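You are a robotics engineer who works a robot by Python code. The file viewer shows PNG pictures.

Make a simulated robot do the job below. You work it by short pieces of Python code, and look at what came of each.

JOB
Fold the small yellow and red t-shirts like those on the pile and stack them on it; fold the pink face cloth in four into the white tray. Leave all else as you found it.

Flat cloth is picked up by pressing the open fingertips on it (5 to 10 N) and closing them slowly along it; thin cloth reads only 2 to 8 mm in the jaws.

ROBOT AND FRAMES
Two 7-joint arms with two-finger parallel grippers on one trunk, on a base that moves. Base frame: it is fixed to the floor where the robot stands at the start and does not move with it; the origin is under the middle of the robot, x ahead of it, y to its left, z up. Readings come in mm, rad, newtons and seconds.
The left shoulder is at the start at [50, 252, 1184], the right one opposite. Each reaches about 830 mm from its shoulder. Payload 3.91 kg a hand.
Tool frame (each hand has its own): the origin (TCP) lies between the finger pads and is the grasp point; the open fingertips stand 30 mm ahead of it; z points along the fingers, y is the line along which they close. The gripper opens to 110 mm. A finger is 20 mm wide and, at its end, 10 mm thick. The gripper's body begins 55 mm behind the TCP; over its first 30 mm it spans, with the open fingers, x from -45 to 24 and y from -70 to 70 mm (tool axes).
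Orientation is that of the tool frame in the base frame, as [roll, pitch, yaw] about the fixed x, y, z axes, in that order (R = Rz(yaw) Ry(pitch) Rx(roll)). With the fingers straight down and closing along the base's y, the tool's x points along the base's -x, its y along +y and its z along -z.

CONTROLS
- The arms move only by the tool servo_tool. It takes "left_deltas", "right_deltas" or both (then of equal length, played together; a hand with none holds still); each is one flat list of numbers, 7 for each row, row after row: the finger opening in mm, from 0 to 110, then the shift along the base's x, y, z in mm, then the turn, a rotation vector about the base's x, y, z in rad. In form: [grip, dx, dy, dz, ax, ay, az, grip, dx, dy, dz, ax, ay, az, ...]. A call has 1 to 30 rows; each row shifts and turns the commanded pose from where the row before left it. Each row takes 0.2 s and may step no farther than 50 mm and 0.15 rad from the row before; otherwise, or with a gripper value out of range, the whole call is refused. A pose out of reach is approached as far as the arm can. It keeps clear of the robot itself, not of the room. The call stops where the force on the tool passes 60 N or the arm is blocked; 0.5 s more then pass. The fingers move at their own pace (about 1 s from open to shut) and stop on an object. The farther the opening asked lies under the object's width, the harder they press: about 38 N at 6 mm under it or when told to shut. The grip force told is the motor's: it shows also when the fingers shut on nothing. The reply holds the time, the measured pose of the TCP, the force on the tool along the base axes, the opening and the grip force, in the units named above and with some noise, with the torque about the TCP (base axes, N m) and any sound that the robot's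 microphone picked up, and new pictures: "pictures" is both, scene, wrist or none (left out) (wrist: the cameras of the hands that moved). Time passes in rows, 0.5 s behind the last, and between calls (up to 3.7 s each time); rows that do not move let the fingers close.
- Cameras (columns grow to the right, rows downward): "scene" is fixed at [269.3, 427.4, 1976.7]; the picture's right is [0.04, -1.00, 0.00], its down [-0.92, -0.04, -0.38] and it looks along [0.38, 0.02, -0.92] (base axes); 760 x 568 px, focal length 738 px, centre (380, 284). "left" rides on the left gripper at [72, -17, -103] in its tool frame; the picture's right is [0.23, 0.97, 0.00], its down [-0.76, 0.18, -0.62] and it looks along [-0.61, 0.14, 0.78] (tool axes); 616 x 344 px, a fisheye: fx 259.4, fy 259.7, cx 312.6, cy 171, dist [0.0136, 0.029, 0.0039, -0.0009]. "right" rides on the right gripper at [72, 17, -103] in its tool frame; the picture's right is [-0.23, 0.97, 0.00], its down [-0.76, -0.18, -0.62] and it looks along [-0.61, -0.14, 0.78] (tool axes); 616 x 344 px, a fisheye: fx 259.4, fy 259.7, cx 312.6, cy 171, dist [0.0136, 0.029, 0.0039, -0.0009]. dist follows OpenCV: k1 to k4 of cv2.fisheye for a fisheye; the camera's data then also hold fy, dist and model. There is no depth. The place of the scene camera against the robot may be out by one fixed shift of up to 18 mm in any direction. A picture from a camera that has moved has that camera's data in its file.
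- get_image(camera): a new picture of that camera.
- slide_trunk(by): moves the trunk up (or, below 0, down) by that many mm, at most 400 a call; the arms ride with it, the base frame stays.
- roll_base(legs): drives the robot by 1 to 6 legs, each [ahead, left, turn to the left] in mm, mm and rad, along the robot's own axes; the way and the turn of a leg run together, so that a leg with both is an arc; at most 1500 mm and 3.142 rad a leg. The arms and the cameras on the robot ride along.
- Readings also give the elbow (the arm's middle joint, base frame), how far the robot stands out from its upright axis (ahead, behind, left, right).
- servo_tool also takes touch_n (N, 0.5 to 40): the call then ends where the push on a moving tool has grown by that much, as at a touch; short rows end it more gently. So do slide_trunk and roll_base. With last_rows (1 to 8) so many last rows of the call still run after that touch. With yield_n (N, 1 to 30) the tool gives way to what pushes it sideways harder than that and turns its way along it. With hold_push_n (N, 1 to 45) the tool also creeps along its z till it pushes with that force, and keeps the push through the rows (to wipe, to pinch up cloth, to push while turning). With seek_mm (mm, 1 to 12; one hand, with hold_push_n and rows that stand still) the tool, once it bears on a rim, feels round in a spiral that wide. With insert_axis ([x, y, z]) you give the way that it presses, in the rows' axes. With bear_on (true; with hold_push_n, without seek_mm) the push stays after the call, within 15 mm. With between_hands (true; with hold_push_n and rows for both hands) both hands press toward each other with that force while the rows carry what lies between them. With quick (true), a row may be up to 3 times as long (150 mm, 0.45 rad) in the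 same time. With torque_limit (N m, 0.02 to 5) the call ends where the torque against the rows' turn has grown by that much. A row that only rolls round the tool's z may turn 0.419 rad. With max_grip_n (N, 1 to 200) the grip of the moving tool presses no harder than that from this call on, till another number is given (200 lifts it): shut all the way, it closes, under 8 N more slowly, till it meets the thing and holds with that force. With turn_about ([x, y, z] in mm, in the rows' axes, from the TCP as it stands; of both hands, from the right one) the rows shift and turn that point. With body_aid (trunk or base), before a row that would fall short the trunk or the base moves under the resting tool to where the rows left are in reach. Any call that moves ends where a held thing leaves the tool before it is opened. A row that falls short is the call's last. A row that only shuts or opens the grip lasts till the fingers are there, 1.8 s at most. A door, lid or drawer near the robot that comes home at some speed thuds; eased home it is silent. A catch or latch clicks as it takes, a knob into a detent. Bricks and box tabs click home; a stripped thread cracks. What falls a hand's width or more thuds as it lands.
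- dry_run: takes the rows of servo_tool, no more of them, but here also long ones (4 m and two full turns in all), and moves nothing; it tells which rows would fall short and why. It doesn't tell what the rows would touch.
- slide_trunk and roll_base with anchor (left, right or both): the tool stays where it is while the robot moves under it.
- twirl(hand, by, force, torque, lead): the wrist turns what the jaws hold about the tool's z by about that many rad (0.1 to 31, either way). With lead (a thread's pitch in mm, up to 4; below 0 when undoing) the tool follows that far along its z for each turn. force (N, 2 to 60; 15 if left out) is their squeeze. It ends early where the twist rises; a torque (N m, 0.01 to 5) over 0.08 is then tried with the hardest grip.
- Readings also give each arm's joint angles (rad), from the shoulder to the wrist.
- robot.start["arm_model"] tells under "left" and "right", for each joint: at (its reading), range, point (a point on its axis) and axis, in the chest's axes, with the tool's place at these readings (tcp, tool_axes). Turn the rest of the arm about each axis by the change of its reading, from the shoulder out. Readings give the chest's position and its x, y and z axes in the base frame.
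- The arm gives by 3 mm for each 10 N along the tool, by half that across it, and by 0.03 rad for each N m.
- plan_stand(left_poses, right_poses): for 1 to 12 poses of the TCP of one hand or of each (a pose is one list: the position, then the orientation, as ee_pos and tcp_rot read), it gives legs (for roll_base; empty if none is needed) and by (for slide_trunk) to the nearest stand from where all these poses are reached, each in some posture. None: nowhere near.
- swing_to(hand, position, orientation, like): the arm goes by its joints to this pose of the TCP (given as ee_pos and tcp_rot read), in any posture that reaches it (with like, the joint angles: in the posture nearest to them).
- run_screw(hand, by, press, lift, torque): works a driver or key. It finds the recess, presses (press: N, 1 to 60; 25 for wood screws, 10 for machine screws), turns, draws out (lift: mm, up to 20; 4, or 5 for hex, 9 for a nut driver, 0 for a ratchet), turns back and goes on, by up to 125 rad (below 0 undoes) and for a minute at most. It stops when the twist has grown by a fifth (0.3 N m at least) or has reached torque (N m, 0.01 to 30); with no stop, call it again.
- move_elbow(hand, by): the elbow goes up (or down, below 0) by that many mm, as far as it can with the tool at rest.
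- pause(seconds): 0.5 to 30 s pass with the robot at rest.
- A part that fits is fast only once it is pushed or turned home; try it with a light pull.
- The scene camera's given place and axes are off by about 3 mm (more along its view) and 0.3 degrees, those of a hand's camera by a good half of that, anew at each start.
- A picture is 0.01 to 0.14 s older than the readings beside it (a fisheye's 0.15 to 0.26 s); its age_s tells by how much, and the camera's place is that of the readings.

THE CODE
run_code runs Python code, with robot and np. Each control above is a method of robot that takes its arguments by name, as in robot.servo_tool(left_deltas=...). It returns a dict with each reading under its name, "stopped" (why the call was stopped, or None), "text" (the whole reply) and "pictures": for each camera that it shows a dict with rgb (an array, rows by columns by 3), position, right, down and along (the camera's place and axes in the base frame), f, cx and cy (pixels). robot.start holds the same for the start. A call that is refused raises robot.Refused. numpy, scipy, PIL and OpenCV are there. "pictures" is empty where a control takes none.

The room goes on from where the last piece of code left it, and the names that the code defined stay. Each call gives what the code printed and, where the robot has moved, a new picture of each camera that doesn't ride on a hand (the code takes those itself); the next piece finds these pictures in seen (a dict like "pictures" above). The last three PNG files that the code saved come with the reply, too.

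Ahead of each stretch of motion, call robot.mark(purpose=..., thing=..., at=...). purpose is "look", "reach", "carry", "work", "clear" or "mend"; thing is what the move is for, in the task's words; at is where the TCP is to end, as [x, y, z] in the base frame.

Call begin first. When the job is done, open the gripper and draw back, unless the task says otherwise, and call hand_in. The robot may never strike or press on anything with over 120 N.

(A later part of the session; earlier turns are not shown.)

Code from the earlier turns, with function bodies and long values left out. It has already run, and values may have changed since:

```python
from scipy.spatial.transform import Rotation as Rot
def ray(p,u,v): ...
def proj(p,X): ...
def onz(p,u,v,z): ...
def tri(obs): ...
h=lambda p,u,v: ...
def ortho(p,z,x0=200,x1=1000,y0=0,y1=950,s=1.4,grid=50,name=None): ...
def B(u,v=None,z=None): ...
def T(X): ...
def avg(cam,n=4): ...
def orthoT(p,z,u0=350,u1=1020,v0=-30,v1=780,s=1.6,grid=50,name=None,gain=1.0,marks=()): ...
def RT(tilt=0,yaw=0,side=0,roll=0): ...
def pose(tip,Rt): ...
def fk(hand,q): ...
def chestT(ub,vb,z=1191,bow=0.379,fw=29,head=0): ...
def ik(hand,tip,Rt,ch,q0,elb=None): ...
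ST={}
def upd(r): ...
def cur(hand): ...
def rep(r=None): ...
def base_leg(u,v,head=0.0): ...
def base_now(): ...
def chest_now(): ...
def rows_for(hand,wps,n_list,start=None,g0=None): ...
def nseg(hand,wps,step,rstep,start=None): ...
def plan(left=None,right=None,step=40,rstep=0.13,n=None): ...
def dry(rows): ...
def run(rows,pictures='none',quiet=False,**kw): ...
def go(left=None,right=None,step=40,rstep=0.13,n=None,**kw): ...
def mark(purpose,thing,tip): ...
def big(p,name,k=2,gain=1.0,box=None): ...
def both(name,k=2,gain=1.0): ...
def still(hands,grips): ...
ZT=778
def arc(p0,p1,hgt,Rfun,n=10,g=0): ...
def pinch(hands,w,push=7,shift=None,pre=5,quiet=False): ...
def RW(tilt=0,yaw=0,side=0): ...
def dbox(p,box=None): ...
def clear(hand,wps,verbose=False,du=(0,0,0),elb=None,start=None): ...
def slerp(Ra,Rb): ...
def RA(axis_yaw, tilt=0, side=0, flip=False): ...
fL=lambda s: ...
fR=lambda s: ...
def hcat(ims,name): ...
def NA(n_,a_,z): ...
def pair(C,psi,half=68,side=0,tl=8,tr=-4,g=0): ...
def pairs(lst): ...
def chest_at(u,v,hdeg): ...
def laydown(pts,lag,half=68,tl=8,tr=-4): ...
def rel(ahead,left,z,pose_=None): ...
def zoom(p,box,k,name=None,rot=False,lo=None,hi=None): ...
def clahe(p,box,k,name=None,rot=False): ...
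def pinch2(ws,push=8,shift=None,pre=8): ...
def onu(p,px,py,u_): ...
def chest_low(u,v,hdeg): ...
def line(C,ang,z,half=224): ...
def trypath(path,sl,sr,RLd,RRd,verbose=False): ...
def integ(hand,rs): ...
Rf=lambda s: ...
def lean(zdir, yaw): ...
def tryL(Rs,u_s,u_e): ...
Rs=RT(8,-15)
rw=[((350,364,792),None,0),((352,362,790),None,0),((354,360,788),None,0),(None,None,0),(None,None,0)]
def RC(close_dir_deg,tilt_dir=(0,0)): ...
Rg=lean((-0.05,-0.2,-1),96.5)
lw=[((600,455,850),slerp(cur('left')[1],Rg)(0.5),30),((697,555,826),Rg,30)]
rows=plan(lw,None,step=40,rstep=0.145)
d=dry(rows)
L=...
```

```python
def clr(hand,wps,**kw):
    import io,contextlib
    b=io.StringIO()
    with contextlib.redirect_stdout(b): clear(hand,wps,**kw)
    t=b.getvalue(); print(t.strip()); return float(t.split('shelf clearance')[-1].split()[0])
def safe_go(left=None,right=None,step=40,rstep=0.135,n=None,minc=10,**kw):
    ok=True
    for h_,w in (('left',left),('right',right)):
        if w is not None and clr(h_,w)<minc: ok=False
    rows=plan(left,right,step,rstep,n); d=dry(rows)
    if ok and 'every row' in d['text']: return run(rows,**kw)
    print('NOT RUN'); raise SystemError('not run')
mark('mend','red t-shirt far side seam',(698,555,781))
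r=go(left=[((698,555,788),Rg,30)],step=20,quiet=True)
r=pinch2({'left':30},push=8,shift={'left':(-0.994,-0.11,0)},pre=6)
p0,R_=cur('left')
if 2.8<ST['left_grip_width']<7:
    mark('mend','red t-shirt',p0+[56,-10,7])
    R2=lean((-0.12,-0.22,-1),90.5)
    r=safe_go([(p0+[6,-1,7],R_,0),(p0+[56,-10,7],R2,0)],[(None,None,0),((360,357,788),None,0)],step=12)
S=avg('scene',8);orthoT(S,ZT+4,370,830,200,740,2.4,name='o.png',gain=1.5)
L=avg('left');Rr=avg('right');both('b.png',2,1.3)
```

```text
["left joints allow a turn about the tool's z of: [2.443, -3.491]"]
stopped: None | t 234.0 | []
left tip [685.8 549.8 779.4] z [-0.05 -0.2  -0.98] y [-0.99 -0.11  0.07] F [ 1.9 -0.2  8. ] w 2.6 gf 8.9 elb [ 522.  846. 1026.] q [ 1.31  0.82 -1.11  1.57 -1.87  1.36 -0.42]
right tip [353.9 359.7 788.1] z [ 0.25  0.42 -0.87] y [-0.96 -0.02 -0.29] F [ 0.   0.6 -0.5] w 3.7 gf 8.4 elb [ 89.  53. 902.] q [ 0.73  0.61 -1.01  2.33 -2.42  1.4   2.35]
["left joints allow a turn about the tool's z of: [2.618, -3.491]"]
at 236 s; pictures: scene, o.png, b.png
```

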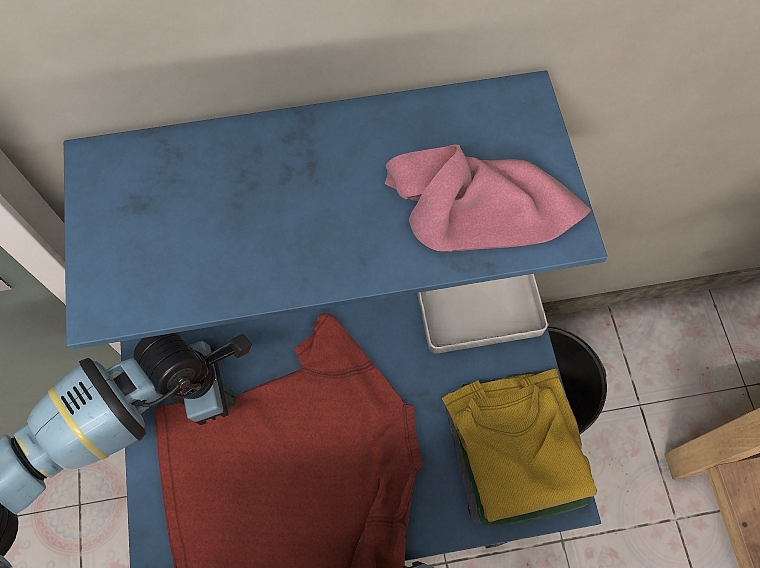

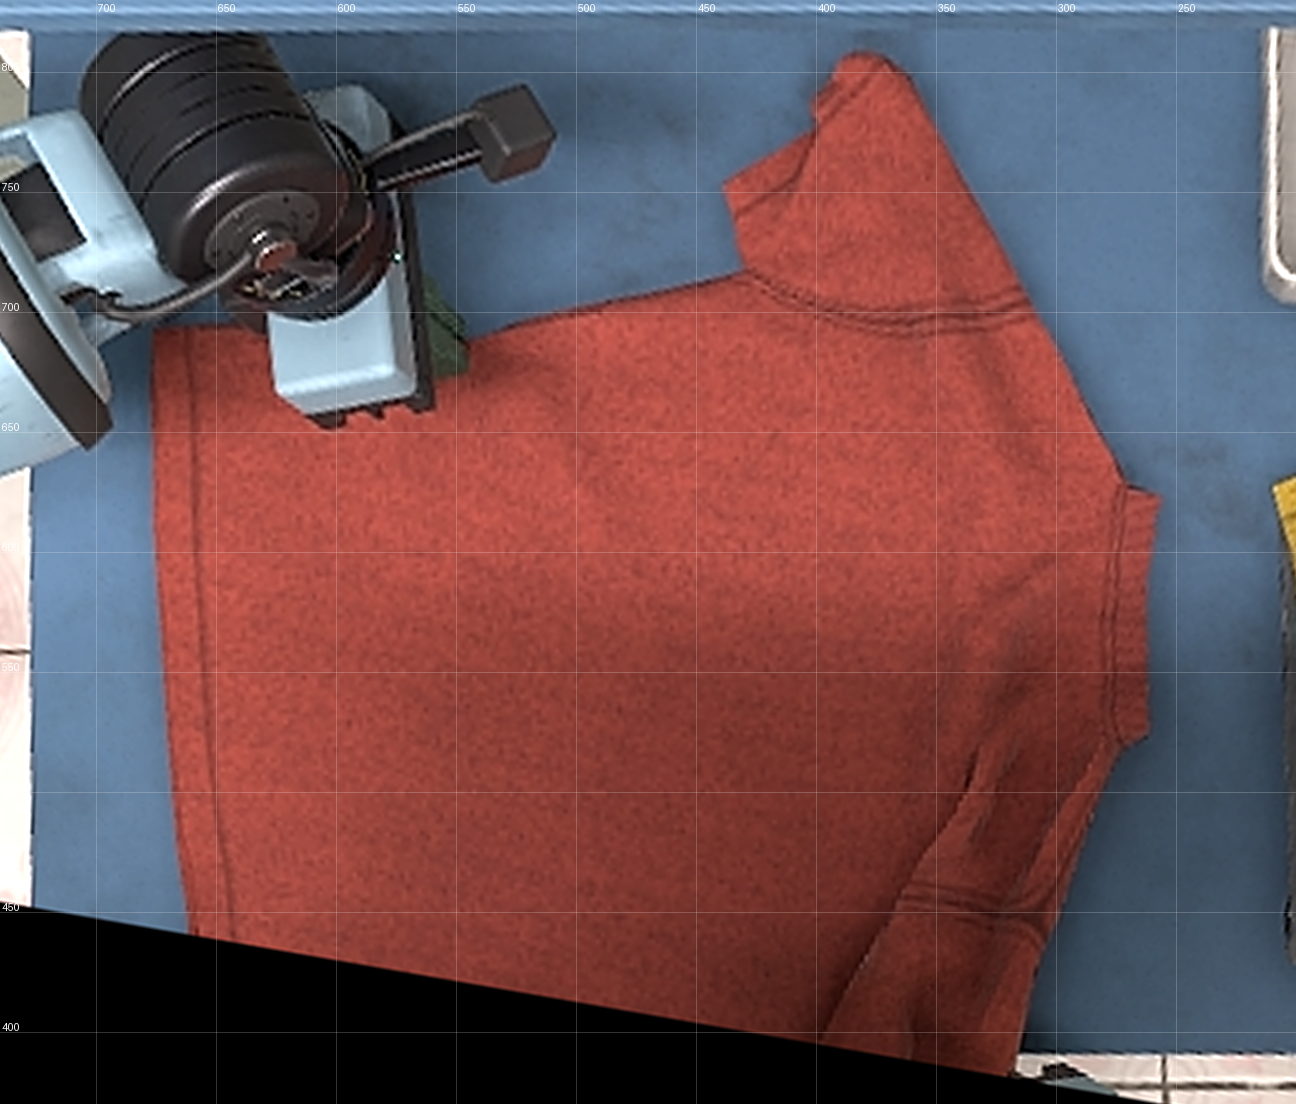

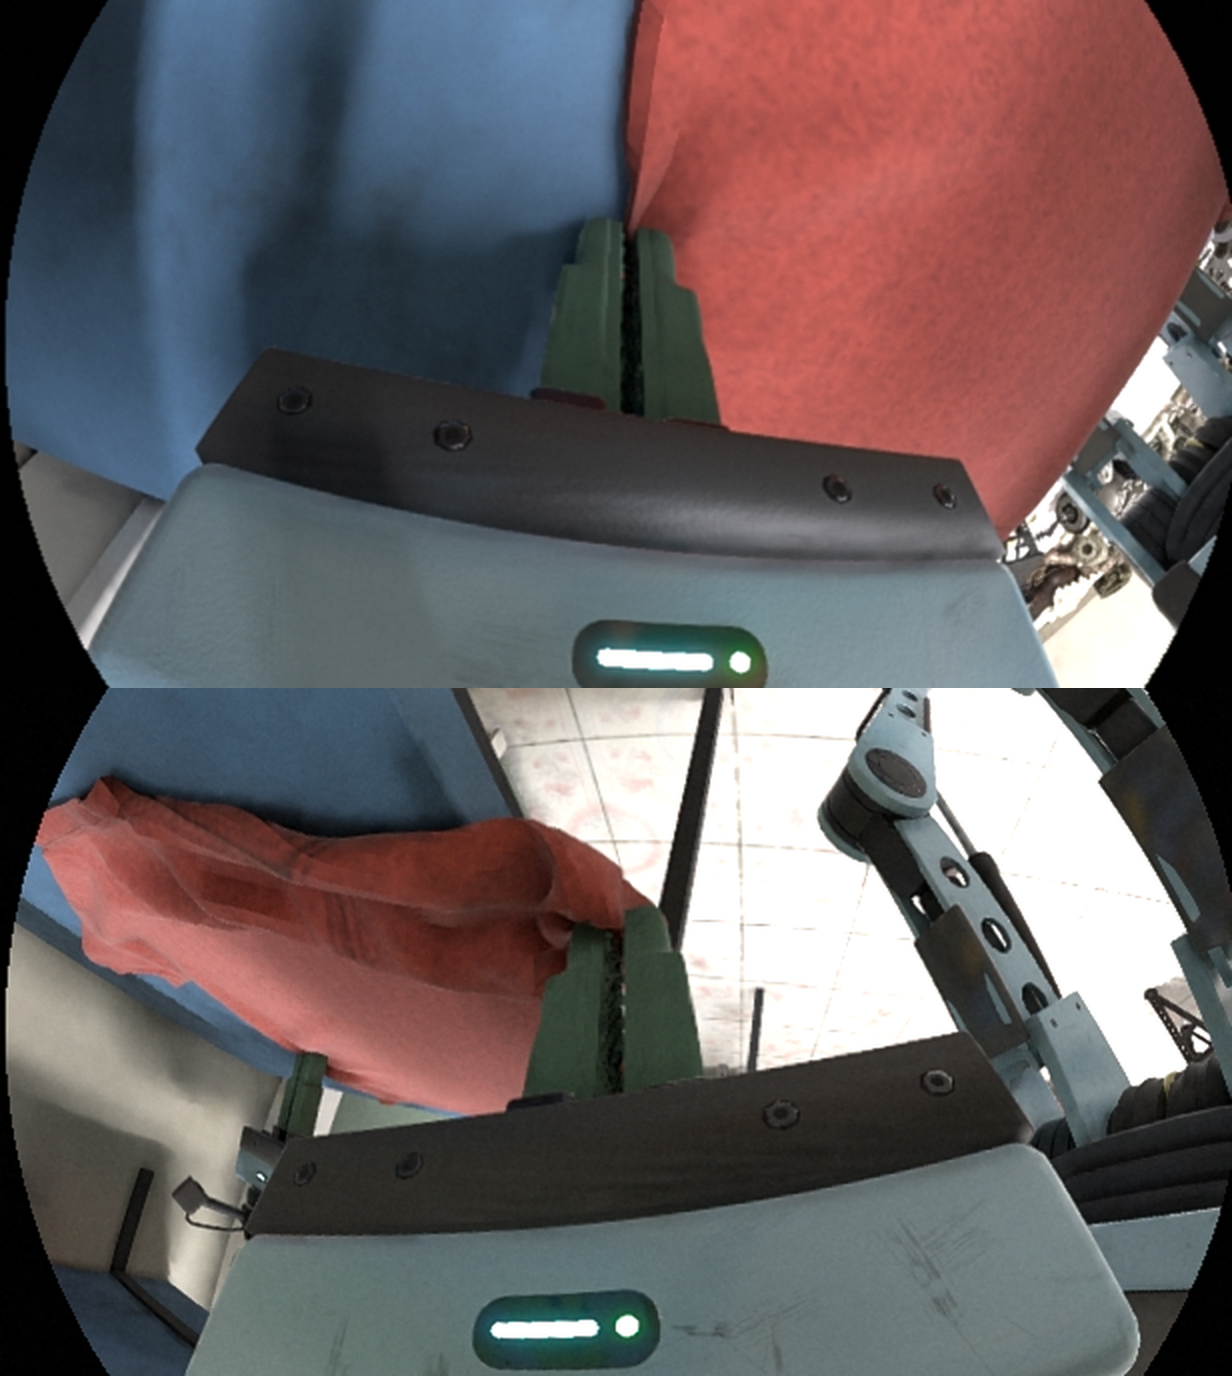

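```python
p0,R_=cur('left')
mark('mend','red t-shirt',p0+[58,-4,7])
R2=lean((-0.12,-0.24,-1),90.5)
r=safe_go([(p0+[6,0,7],R_,0),(p0+[58,-4,7],R2,0)],[(None,None,0),((360,357,788),None,0)],step=12)
S=avg('scene',8);orthoT(S,ZT+4,370,830,200,740,2.4,name='o.png',gain=1.5)
L=avg('left');Rr=avg('right');both('b.png',2,1.3)
```

```text
left shelf clearance 24.0 ik err 0.0 body over table 70.0
right shelf clearance 342.0 ik err 0.0 body over table 51.0
dry(6 rows): every row is in reach
stopped: None | t 238.0 | []
left tip [741.9 546.9 783. ] z [-0.11 -0.23 -0.97] y [-0.99  0.01  0.12] F [-1.9 -0.8  0. ] w 2.6 gf 9.0 elb [ 540.  805. 1031.] q [ 1.4   0.7  -1.09  1.23 -1.76  1.4  -0.76]
right tip [359.8 356.2 788.4] z [ 0.25  0.42 -0.87] y [-0.96 -0.02 -0.29] F [ 0.6  1.1 -0.1] w 3.7 gf 8.2 elb [ 93.  52. 902.] q [ 0.74  0.61 -1.    2.32 -2.41  1.39  2.33]
["left joints allow a turn about the tool's z of: [2.094, -3.84]", "right joints allow a turn about the tool's z of: [1.396, -6.283]"]
at 238 s; pictures: scene, o.png, b.png
```

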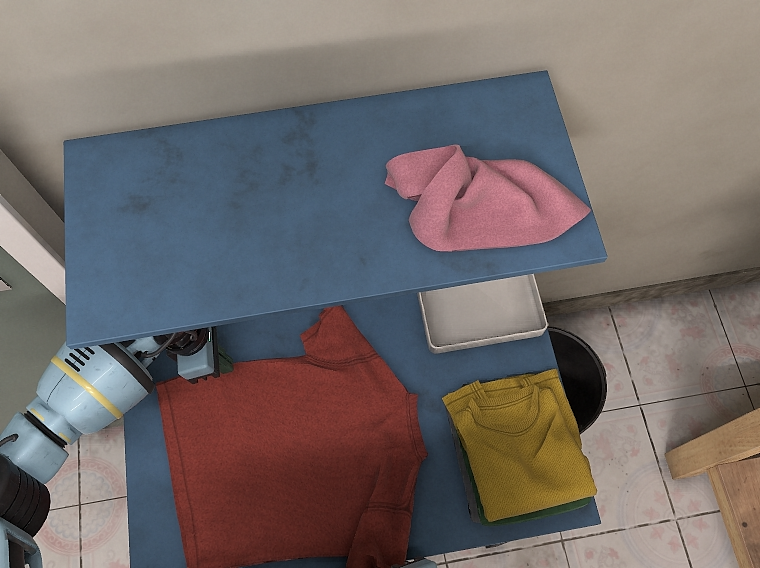

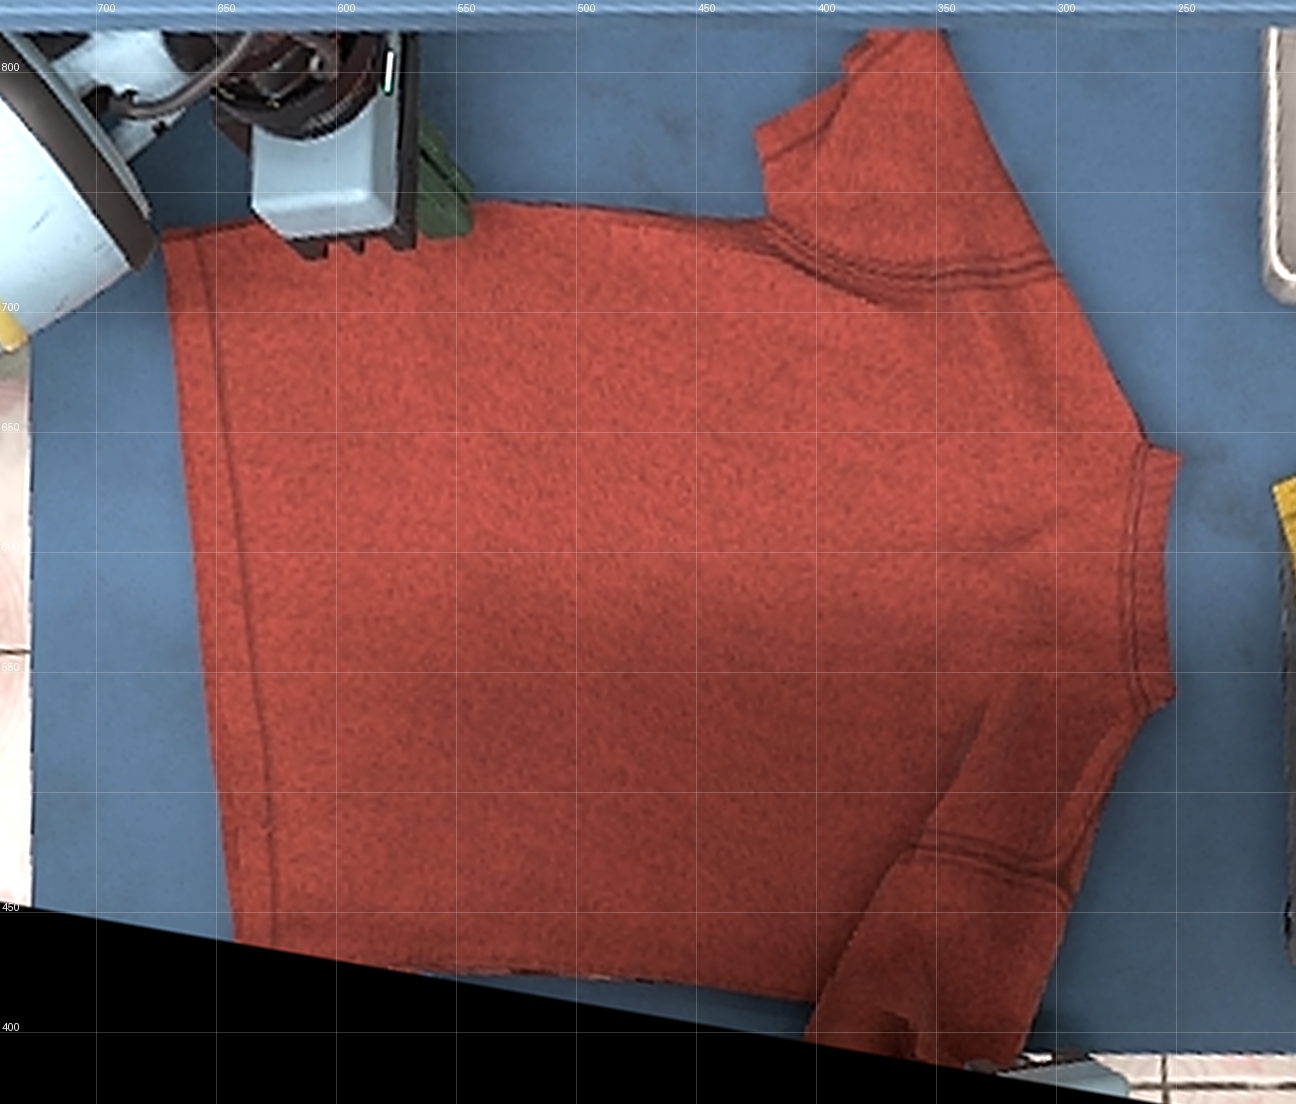

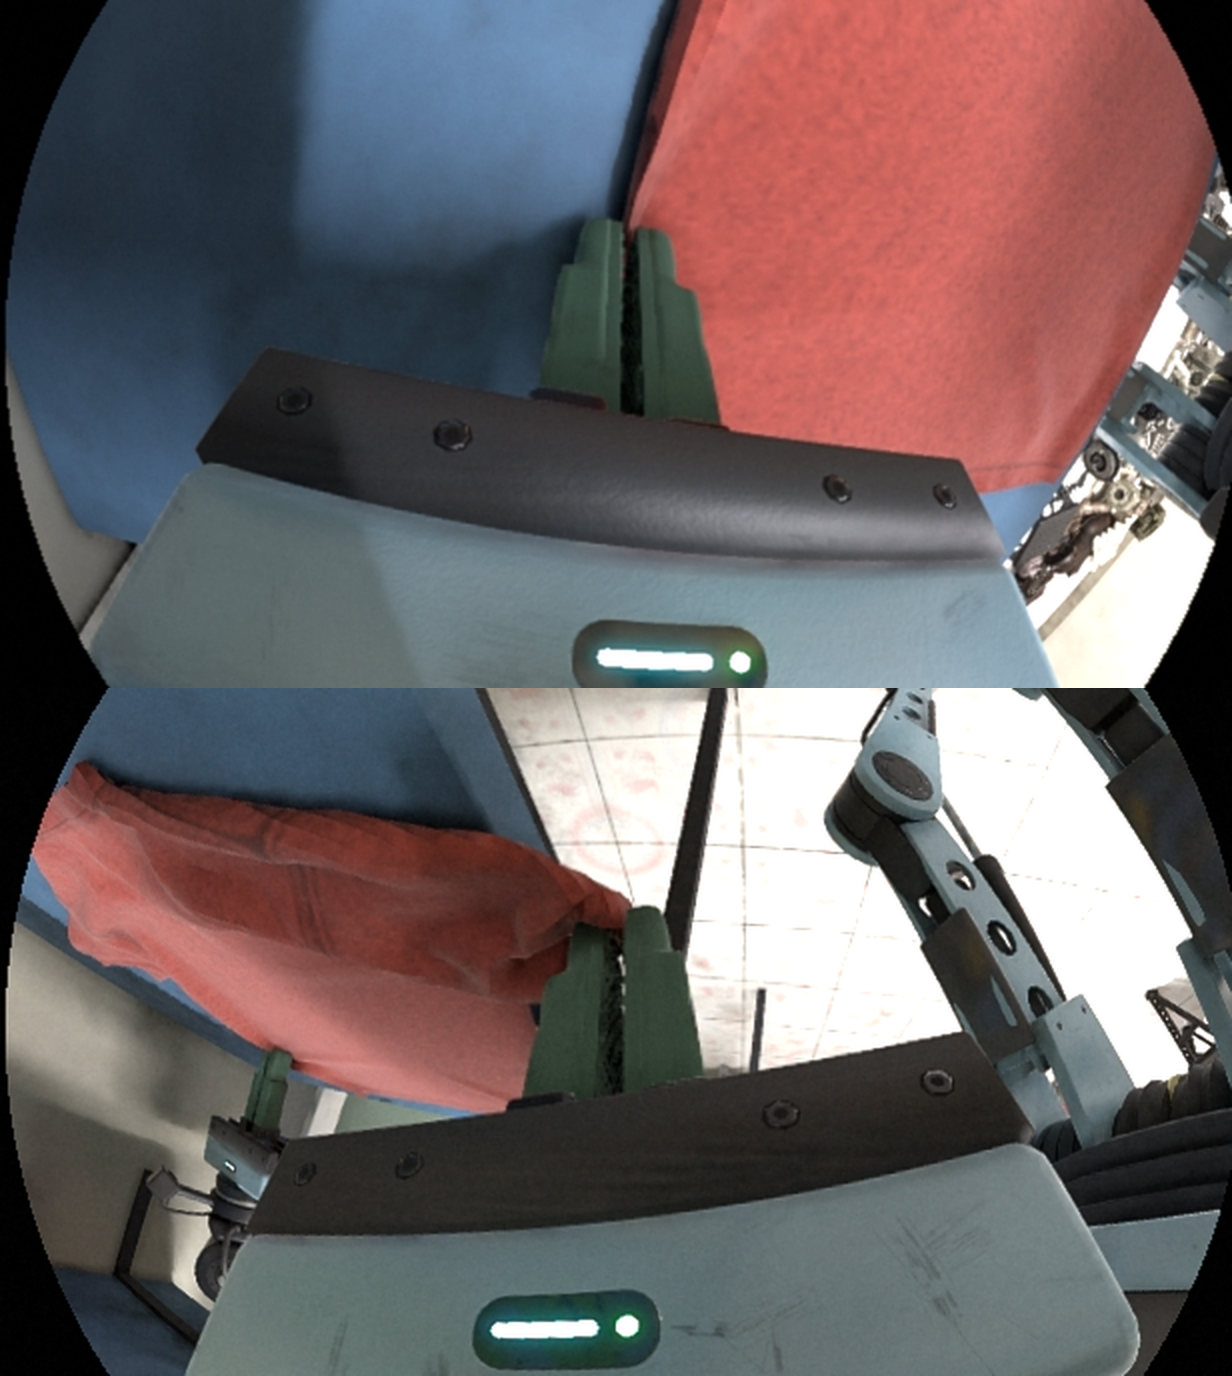

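```python
def clear_at(hand,wps,ch,q0=None,elb=None,verbose=True):
    q=np.array(ST[hand+'_joint angles']) if q0 is None else np.array(q0); res=[]
    for p,R,g in wps:
        p=np.array(p,float); q,e,pts=ik(hand,p,R,ch,q,elb)
        fa=pts[3]+np.linspace(0,1,12)[:,None]*(pts[5]-pts[3])
        body=np.array([p+R@np.array([x,y,z]) for x in(-50,30) for y in(-72,72) for z in(-85,-150)]+[p+R@np.array([95,0,-135]),p])
        c=min((dbox(fa)-56).min(),dbox(body).min()); res.append((c,e))
        if verbose: print(' ',hand,p.round(),'clr',round(c),'err',round(e,1),q.round(2),'elb',pts[3].round())
    return q,res
print(chest_now())
for (u_,v_,hh) in ((140,500,0),(150,490,6)):
    print(u_,v_,hh)
    ch=chest_low(u_,v_,hh)
    Rn=cur('right')[1]
    clear_at('right',[((360,357,788),Rn,0),((490,375,835),lean((0,0.25,-1),-265),0),((630,378,793),lean((-0.55,0.2,-1),-262),0),((690,380,793),lean((-0.4,0.2,-1),-262),0),
       ((740,385,800),lean((0.2,0.0,-1),-250),0),((795,385,780),lean((0.2,-0.3,-1),-240),0),((670,385,825),lean((0.3,0.0,-1),-260),0),((545,385,797),lean((0.6,0.1,-1),-280),0)],ch)
    clear_at('left',[((438,625,780),lean((0.07,-0.1,-1),92),0),((500,640,805),lean((-0.2,-0.15,-1),92),0),((580,645,788),lean((-0.6,-0.15,-1),92),0),((725,655,780),lean((-0.07,-0.15,-1),92),0),((585,650,792),lean((0.6,-0.15,-1),92),0)],ch)
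```

```text
(array([ 136.13,  489.69, 1177.3 ]), array([[ 0.85,  0.38,  0.37],
       [-0.35,  0.92, -0.15],
       [-0.4 ,  0.  ,  0.92]]))
140 500 0
  right [360. 357. 788.] clr 312 err 71.2 [ 0.03 -0.23  0.13  2.49 -2.66  1.99  1.42] elb [ 90. 318. 824.]
  right [490. 375. 835.] clr 158 err 0.0 [ 0.97  0.52 -0.67  2.34 -2.11  1.99  2.7 ] elb [367.  95. 878.]
  right [630. 378. 793.] clr 51 err 0.0 [ 1.42  0.3  -0.9   1.23 -1.81  1.99  2.23] elb [479. 170. 953.]
  right [690. 380. 793.] clr 40 err 0.0 [ 1.53  0.23 -0.93  1.01 -1.89  1.88  2.08] elb [499. 193. 980.]
  right [740. 385. 800.] clr 18 err 0.0 [ 1.55  0.35 -1.14  1.42 -2.23  1.6   2.14] elb [493. 155. 986.]
  right [795. 385. 780.] clr 40 err 0.0 [ 1.68  0.08 -1.31  0.9  -2.34  1.59  1.85] elb [ 519.  249. 1016.]
  right [670. 385. 825.] clr 52 err 0.0 [ 1.42  0.46 -1.07  1.84 -2.35  1.74  2.5 ] elb [465. 122. 959.]
  right [545. 385. 797.] clr 204 err 2.1 [ 1.    0.58 -1.06  2.38 -2.84  1.75  2.98] elb [362.  84. 883.]
  left [438. 625. 780.] clr 236 err 0.0 [ 1.24  0.73 -1.29  2.45 -2.25  1.72  0.01] elb [395. 949. 941.]
  left [500. 640. 805.] clr 117 err 0.0 [ 1.33  0.72 -1.1   2.13 -1.81  1.72 -0.27] elb [416. 948. 963.]
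  left [580. 645. 788.] clr 59 err 0.0 [ 1.44  0.48 -1.09  1.46 -1.61  1.9  -0.61] elb [464. 881. 965.]
  left [725. 655. 780.] clr 37 err 0.0 [ 1.56  0.43 -1.12  1.25 -1.9   1.58 -0.83] elb [487. 865. 994.]
  left [585. 650. 792.] clr 183 err 0.0 [ 1.26  0.82 -1.26  2.31 -2.65  1.44 -0.17] elb [386. 974. 961.]
150 490 6
  right [360. 357. 788.] clr 336 err 88.0 [-0.22  0.02  0.14  2.49 -2.38  1.59  1.55] elb [ 53. 213. 855.]
  right [490. 375. 835.] clr 158 err 0.0 [ 0.88  0.6  -0.6   2.45 -2.12  1.99  2.79] elb [391.  85. 876.]
  right [630. 378. 793.] clr 51 err 0.0 [ 1.32  0.44 -0.82  1.43 -1.77  1.99  2.35] elb [497. 148. 937.]
  right [690. 380. 793.] clr 40 err 0.0 [ 1.42  0.39 -0.85  1.25 -1.87  1.9   2.21] elb [518. 166. 959.]
  right [740. 385. 800.] clr 18 err 0.0 [ 1.48  0.5  -1.09  1.59 -2.24  1.64  2.24] elb [518. 136. 977.]
  right [795. 385. 780.] clr 43 err 0.0 [ 1.63  0.26 -1.27  1.15 -2.34  1.68  1.96] elb [ 549.  217. 1002.]
  right [670. 385. 825.] clr 52 err 0.0 [ 1.37  0.58 -1.03  1.97 -2.34  1.78  2.59] elb [494. 109. 957.]
  right [545. 385. 797.] clr 204 err 12.5 [ 0.87  0.63 -0.94  2.46 -2.84  1.81  2.98] elb [384.  81. 874.]
  left [438. 625. 780.] clr 236 err 0.0 [ 1.28  0.66 -1.34  2.41 -2.23  1.71 -0.05] elb [376. 946. 940.]
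  left [500. 640. 805.] clr 117 err 0.0 [ 1.38  0.62 -1.15  2.07 -1.81  1.74 -0.32] elb [401. 940. 961.]
  left [580. 645. 788.] clr 59 err 0.0 [ 1.48  0.37 -1.15  1.38 -1.63  1.92 -0.66] elb [454. 869. 968.]
  left [725. 655. 780.] clr 37 err 0.0 [ 1.6   0.31 -1.18  1.15 -1.9   1.57 -0.89] elb [ 478.  850. 1000.]
  left [585. 650. 792.] clr 183 err 0.0 [ 1.27  0.73 -1.26  2.26 -2.64  1.44 -0.26] elb [362. 965. 948.]
at 238 s; pictures: none, as the robot has not moved
```

```python
def chest_cur(u,v,hdeg):
    (ub_,vb_),h_=base_now(); c,Rc=chest_now(); Rz=Rot.from_euler('z',np.radians(hdeg)-h_).as_matrix()
    return np.array([u,v,0])+Rz@(c-np.array([ub_,vb_,0])),Rz@Rc
Rn=cur('right')[1]
wr=[((360,357,788),Rn,0),((400,365,815),lean((0.15,0.3,-1),-262),0),((490,375,835),lean((0,0.2,-1),-260),0),((630,378,793),lean((-0.42,0.15,-1),-255),0),((680,380,793),lean((-0.25,0.15,-1),-255),0)]
wl=[((438,625,780),lean((0.07,-0.1,-1),92),0),((500,640,805),lean((-0.2,-0.15,-1),92),0),((580,645,788),lean((-0.55,-0.15,-1),92),0),((630,645,788),lean((-0.4,-0.15,-1),92),0)]
for nm,cf in (('cur',chest_cur),('low',chest_low)):
  for (u_,v_,hh) in ((101,505,-22),(120,540,-12),(100,520,-5),(110,560,-5),(80,520,0),(90,560,3),(130,580,-8)):
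    ch=cf(u_,v_,hh)
    q,a=clear_at('right',wr,ch,verbose=False); q2,b=clear_at('left',wl,ch,verbose=False)
    print(nm,u_,v_,hh,[round(x[1]) for x in a],[round(x[1]) for x in b],q.round(2))
```

```text
cur 101 505 -22 [0, 0, 0, 32, 43] [6, 0, 0, 0] [ 1.7  -0.38 -1.57  0.27 -1.55  1.4   1.57]
cur 120 540 -12 [0, 0, 0, 0, 0] [0, 0, 0, 0] [ 1.57 -0.12 -0.99  0.48 -2.09  1.66  1.61]
cur 100 520 -5 [6, 0, 0, 0, 0] [0, 0, 0, 0] [ 1.48 -0.02 -0.75  0.63 -2.29  1.75  1.67]
cur 110 560 -5 [9, 0, 0, 0, 0] [0, 0, 0, 0] [ 1.42  0.1  -0.74  0.8  -2.26  1.8   1.67]
cur 80 520 0 [7, 0, 0, 0, 0] [0, 0, 0, 0] [ 1.46  0.07 -0.69  0.67 -2.3   1.76  1.67]
cur 90 560 3 [16, 5, 0, 0, 0] [0, 0, 0, 0] [ 1.35  0.28 -0.67  0.94 -2.22  1.83  1.73]
cur 130 580 -8 [9, 0, 0, 0, 0] [0, 0, 0, 0] [ 1.4   0.11 -0.76  0.87 -2.25  1.83  1.68]
low 101 505 -22 [0, 0, 0, 21, 33] [31, 0, 0, 0] [ 1.84 -0.38 -1.57  0.3  -1.5   1.48  1.6 ]
low 120 540 -12 [26, 0, 0, 0, 0] [1, 0, 0, 0] [ 1.61 -0.05 -0.91  0.73 -2.13  1.8   1.73]
low 100 520 -5 [35, 7, 0, 0, 0] [0, 0, 0, 0] [ 1.57  0.07 -0.85  0.83 -2.13  1.83  1.8 ]
low 110 560 -5 [37, 16, 0, 0, 0] [0, 0, 0, 0] [ 1.55  0.19 -0.89  0.96 -2.06  1.84  1.81]
low 80 520 0 [36, 9, 0, 0, 0] [0, 0, 0, 0] [ 1.56  0.16 -0.81  0.86 -2.13  1.83  1.81]
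low 90 560 3 [44, 27, 0, 0, 0] [0, 0, 0, 0] [ 1.49  0.38 -0.83  1.08 -2.02  1.86  1.87]
low 130 580 -8 [37, 20, 0, 0, 0] [0, 0, 0, 0] [ 1.54  0.21 -0.93  1.02 -2.02  1.85  1.82]
at 238 s; pictures: none, as the robot has not moved
```

```python
p0,R_=cur('left')
mark('clear','red t-shirt far side seam',(760,546,800))
Rq=lean((0.07,-0.1,-1),92)
Rpre=Rot.from_euler('z',-11,degrees=True).as_matrix()@Rq
lw=[(p0+[2,0,2],R_,20),(p0+[10,0,2],lean((-0.05,-0.24,-1),90),20),(p0+[24,0,2],lean((0,-0.25,-1),90),20),(p0+[22,0,20],lean((0.1,-0.27,-1),90),20)]
r=safe_go(lw,None,step=14,quiet=True)
mark('reach','red t-shirt near hem corner',(443,616,828))
r=safe_go([((640,540,820),lean((0.2,-0.2,-1),86),30),((442,526,830),Rpre,30)],None,step=42,quiet=True)
r=upd(robot.roll_base(legs=[base_leg(115,535,np.radians(-11))],anchor='right')); rep(r)
print(base_now(),chest_now()[0])
S=avg('scene',8);orthoT(S,ZT+4,370,830,200,740,2.4,name='o.png',gain=1.5)
L=avg('left');Rr=avg('right');both('b.png',2,1.3)
orthoT(L,ZT+3,370,570,500,740,4,grid=20,gain=1.5,name='o3.png')
```

```text
left shelf clearance 15.0 ik err 0.0 body over table 69.0
dry(6 rows): every row is in reach
["left joints allow a turn about the tool's z of: [2.269, -4.189]"]
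left shelf clearance 14.0 ik err 0.0 body over table 91.0
dry(9 rows): every row is in reach
["left joints allow a turn about the tool's z of: [3.84, -3.142]"]
stopped: None | t 244.8 | []
left tip [444.5 621.  830. ] z [ 0.07 -0.1  -0.99] y [-1.   -0.05 -0.07] F [-0.2  0.1  0. ] w 29.6 gf 0.0 elb [ 445.  949. 1000.] q [ 1.22  0.8  -1.27  2.46 -2.21  1.68  0.17]
right tip [359.1 356.3 787.6] z [ 0.26  0.42 -0.87] y [-0.96 -0.02 -0.29] F [-0.2  0.7 -0.7] w 3.7 gf 8.4 elb [115.  19. 955.] q [ 0.52  0.93 -0.85  2.49 -2.45  1.21  2.46]
(array([113.6, 535.2]), np.float64(-0.191)) [ 151.67  526.82 1176.5 ]
at 245 s; pictures: scene, o.png, b.png, o3.png
```

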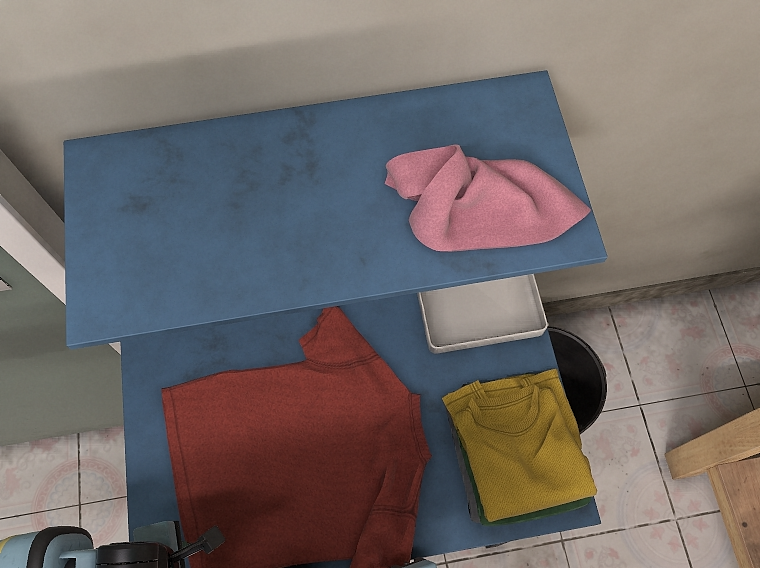

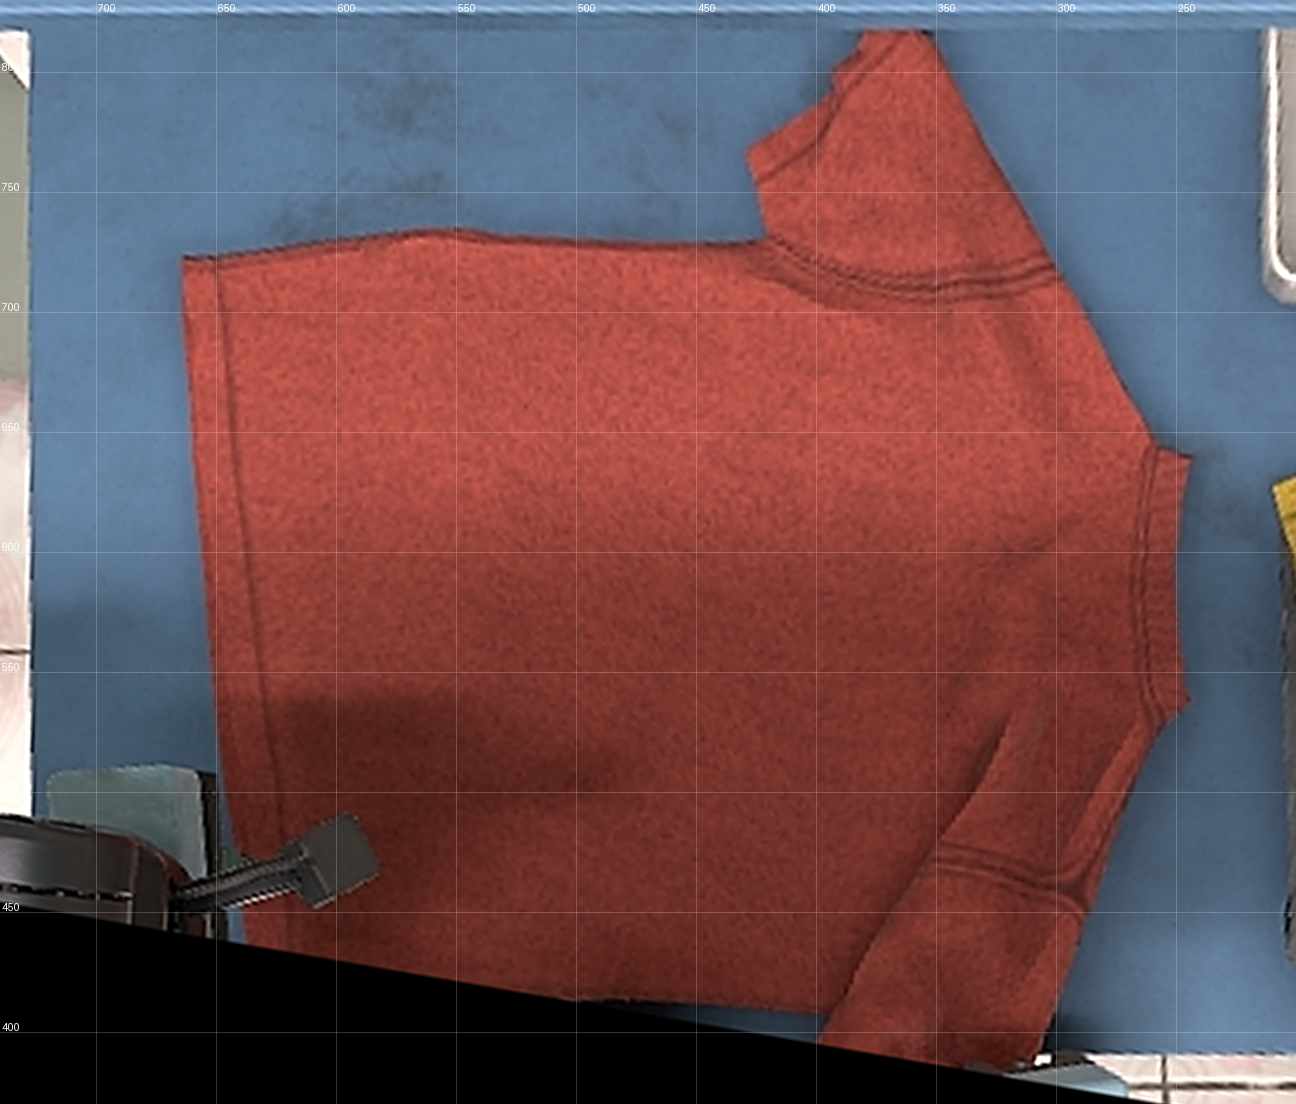

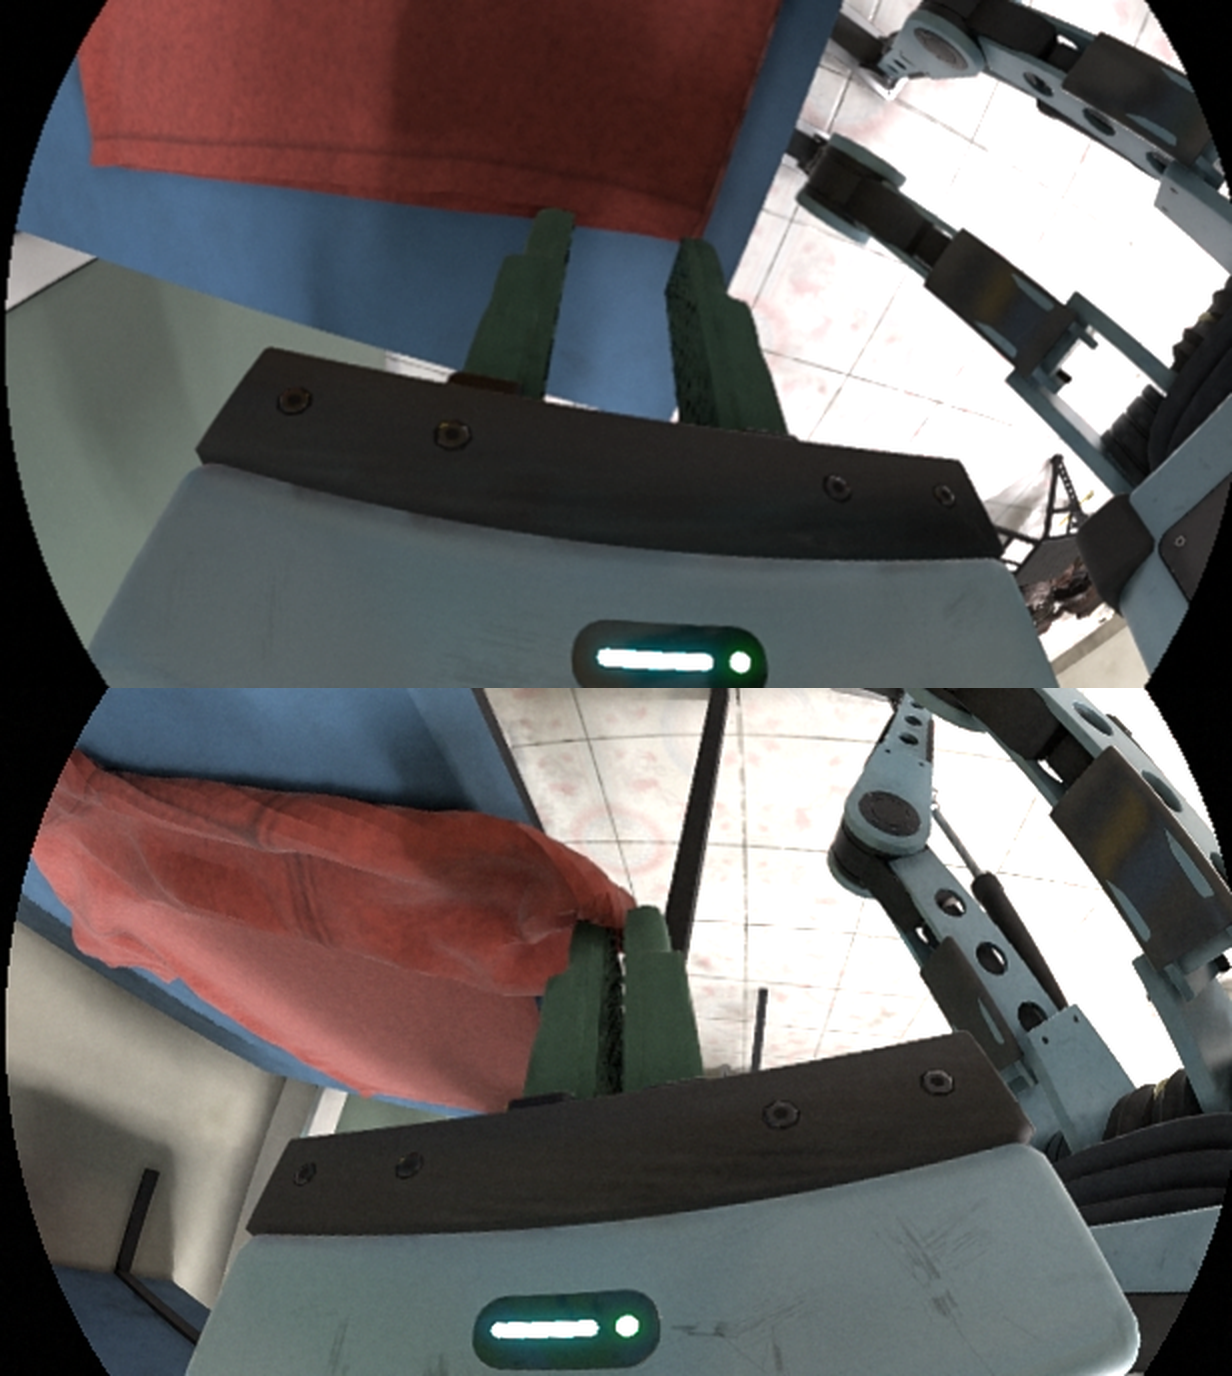

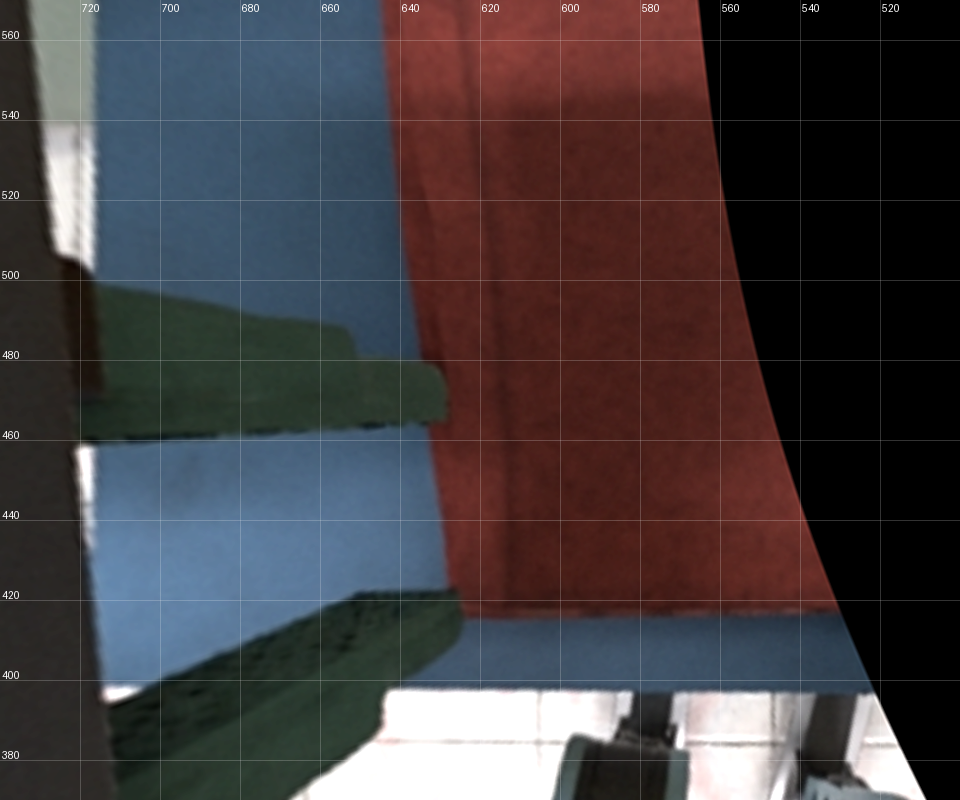

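```python
mark('reach','red t-shirt near hem corner',(427,612,780))
Rq=lean((0.075,-0.1,-1),90.5)
r=safe_go([((427.5,613,788),Rq,30)],None,step=22,quiet=True)
r=pinch2({'left':30},push=8.5,shift={'left':(1,0,0)},pre=6)
L=avg('left');big(L,'b.png',2,1.5)
```

```text
left shelf clearance 241.0 ik err 0.0 body over table 84.0
dry(3 rows): every row is in reach
["left joints allow a turn about the tool's z of: [3.84, -3.316]"]
stopped: None | t 248.8 | []
left tip [440.4 611.3 781. ] z [ 0.07 -0.1  -0.99] y [-1.   -0.01 -0.07] F [-2.9 -0.1  8.6] w 4.1 gf 10.2 elb [435. 941. 979.] q [ 1.15  0.76 -1.36  2.36 -2.35  1.61  0.11]
right tip [358.9 356.3 787.6] z [ 0.26  0.42 -0.87] y [-0.96 -0.02 -0.29] F [-0.1  0.4 -0.7] w 3.7 gf 7.8 elb [115.  19. 955.] q [ 0.52  0.93 -0.85  2.49 -2.45  1.21  2.46]
["left joints allow a turn about the tool's z of: [3.84, -3.491]"]
at 249 s; pictures: scene, b.png
```

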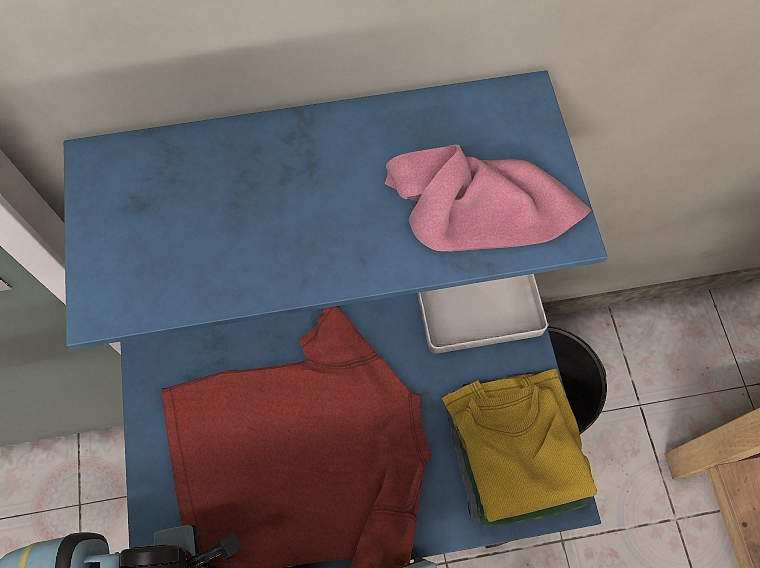

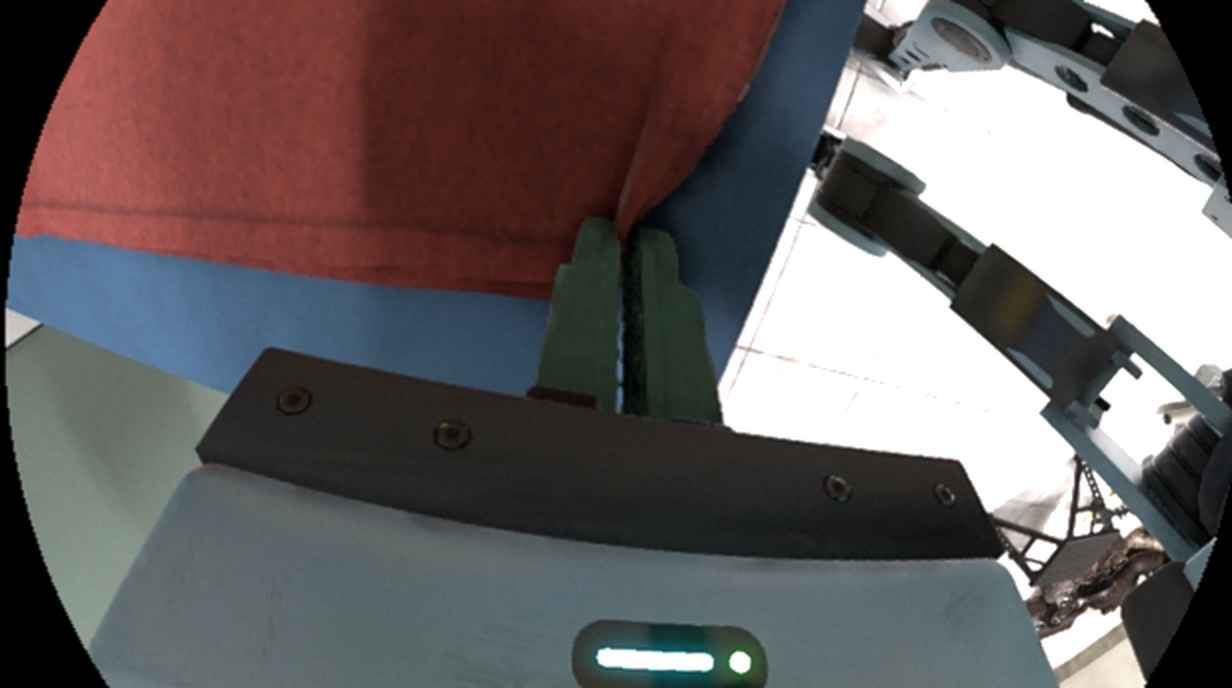

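```python
pl,RL_=cur('left');pr,RR_=cur('right')
mark('work','red t-shirt near side',(503,628,789))
fl=slerp(RL_,lean((-0.55,-0.15,-1),93)); fr=slerp(RR_,lean((-0.40,0.15,-1),-248))
l0=pl+[-1,12,5]; r0=pr+[0,10,4]
lw=[(l0,RL_,0)]+arc(l0,(503,628,789),20,fl,12)
rw=[(r0,RR_,0)]+arc(r0,(600,378,797),52,fr,12)
r=safe_go(lw,rw,step=36)
S=avg('scene',8);orthoT(S,ZT+6,370,830,200,740,2.4,name='o.png',gain=1.5)
L=avg('left');Rr=avg('right');both('b.png',2,1.3)
```

```text
left shelf clearance 87.0 ik err 0.0 body over table 45.0
right shelf clearance 26.0 ik err 2.2 body over table 54.0
dry(13 rows): every row is in reach
stopped: None | t 252.5 | []
left tip [504.3 628.7 786.3] z [-0.47 -0.13 -0.87] y [-0.88 -0.02  0.48] F [-0.4 -0.6  1.2] w 3.7 gf 10.1 elb [459. 927. 997.] q [ 1.25  0.73 -1.17  1.79 -1.61  1.63 -0.35]
right tip [599.5 377.6 797.1] z [-0.36  0.14 -0.92] y [-0.87 -0.39  0.29] F [-0.2  0.4  0.4] w 3.3 gf 7.8 elb [ 409.  200. 1018.] q [ 1.48  0.14 -1.16  1.02 -1.83  1.8   1.81]
["left joints allow a turn about the tool's z of: [2.618, -3.316]", "right joints allow a turn about the tool's z of: [1.222, -4.712]"]
at 253 s; pictures: scene, o.png, b.png
```

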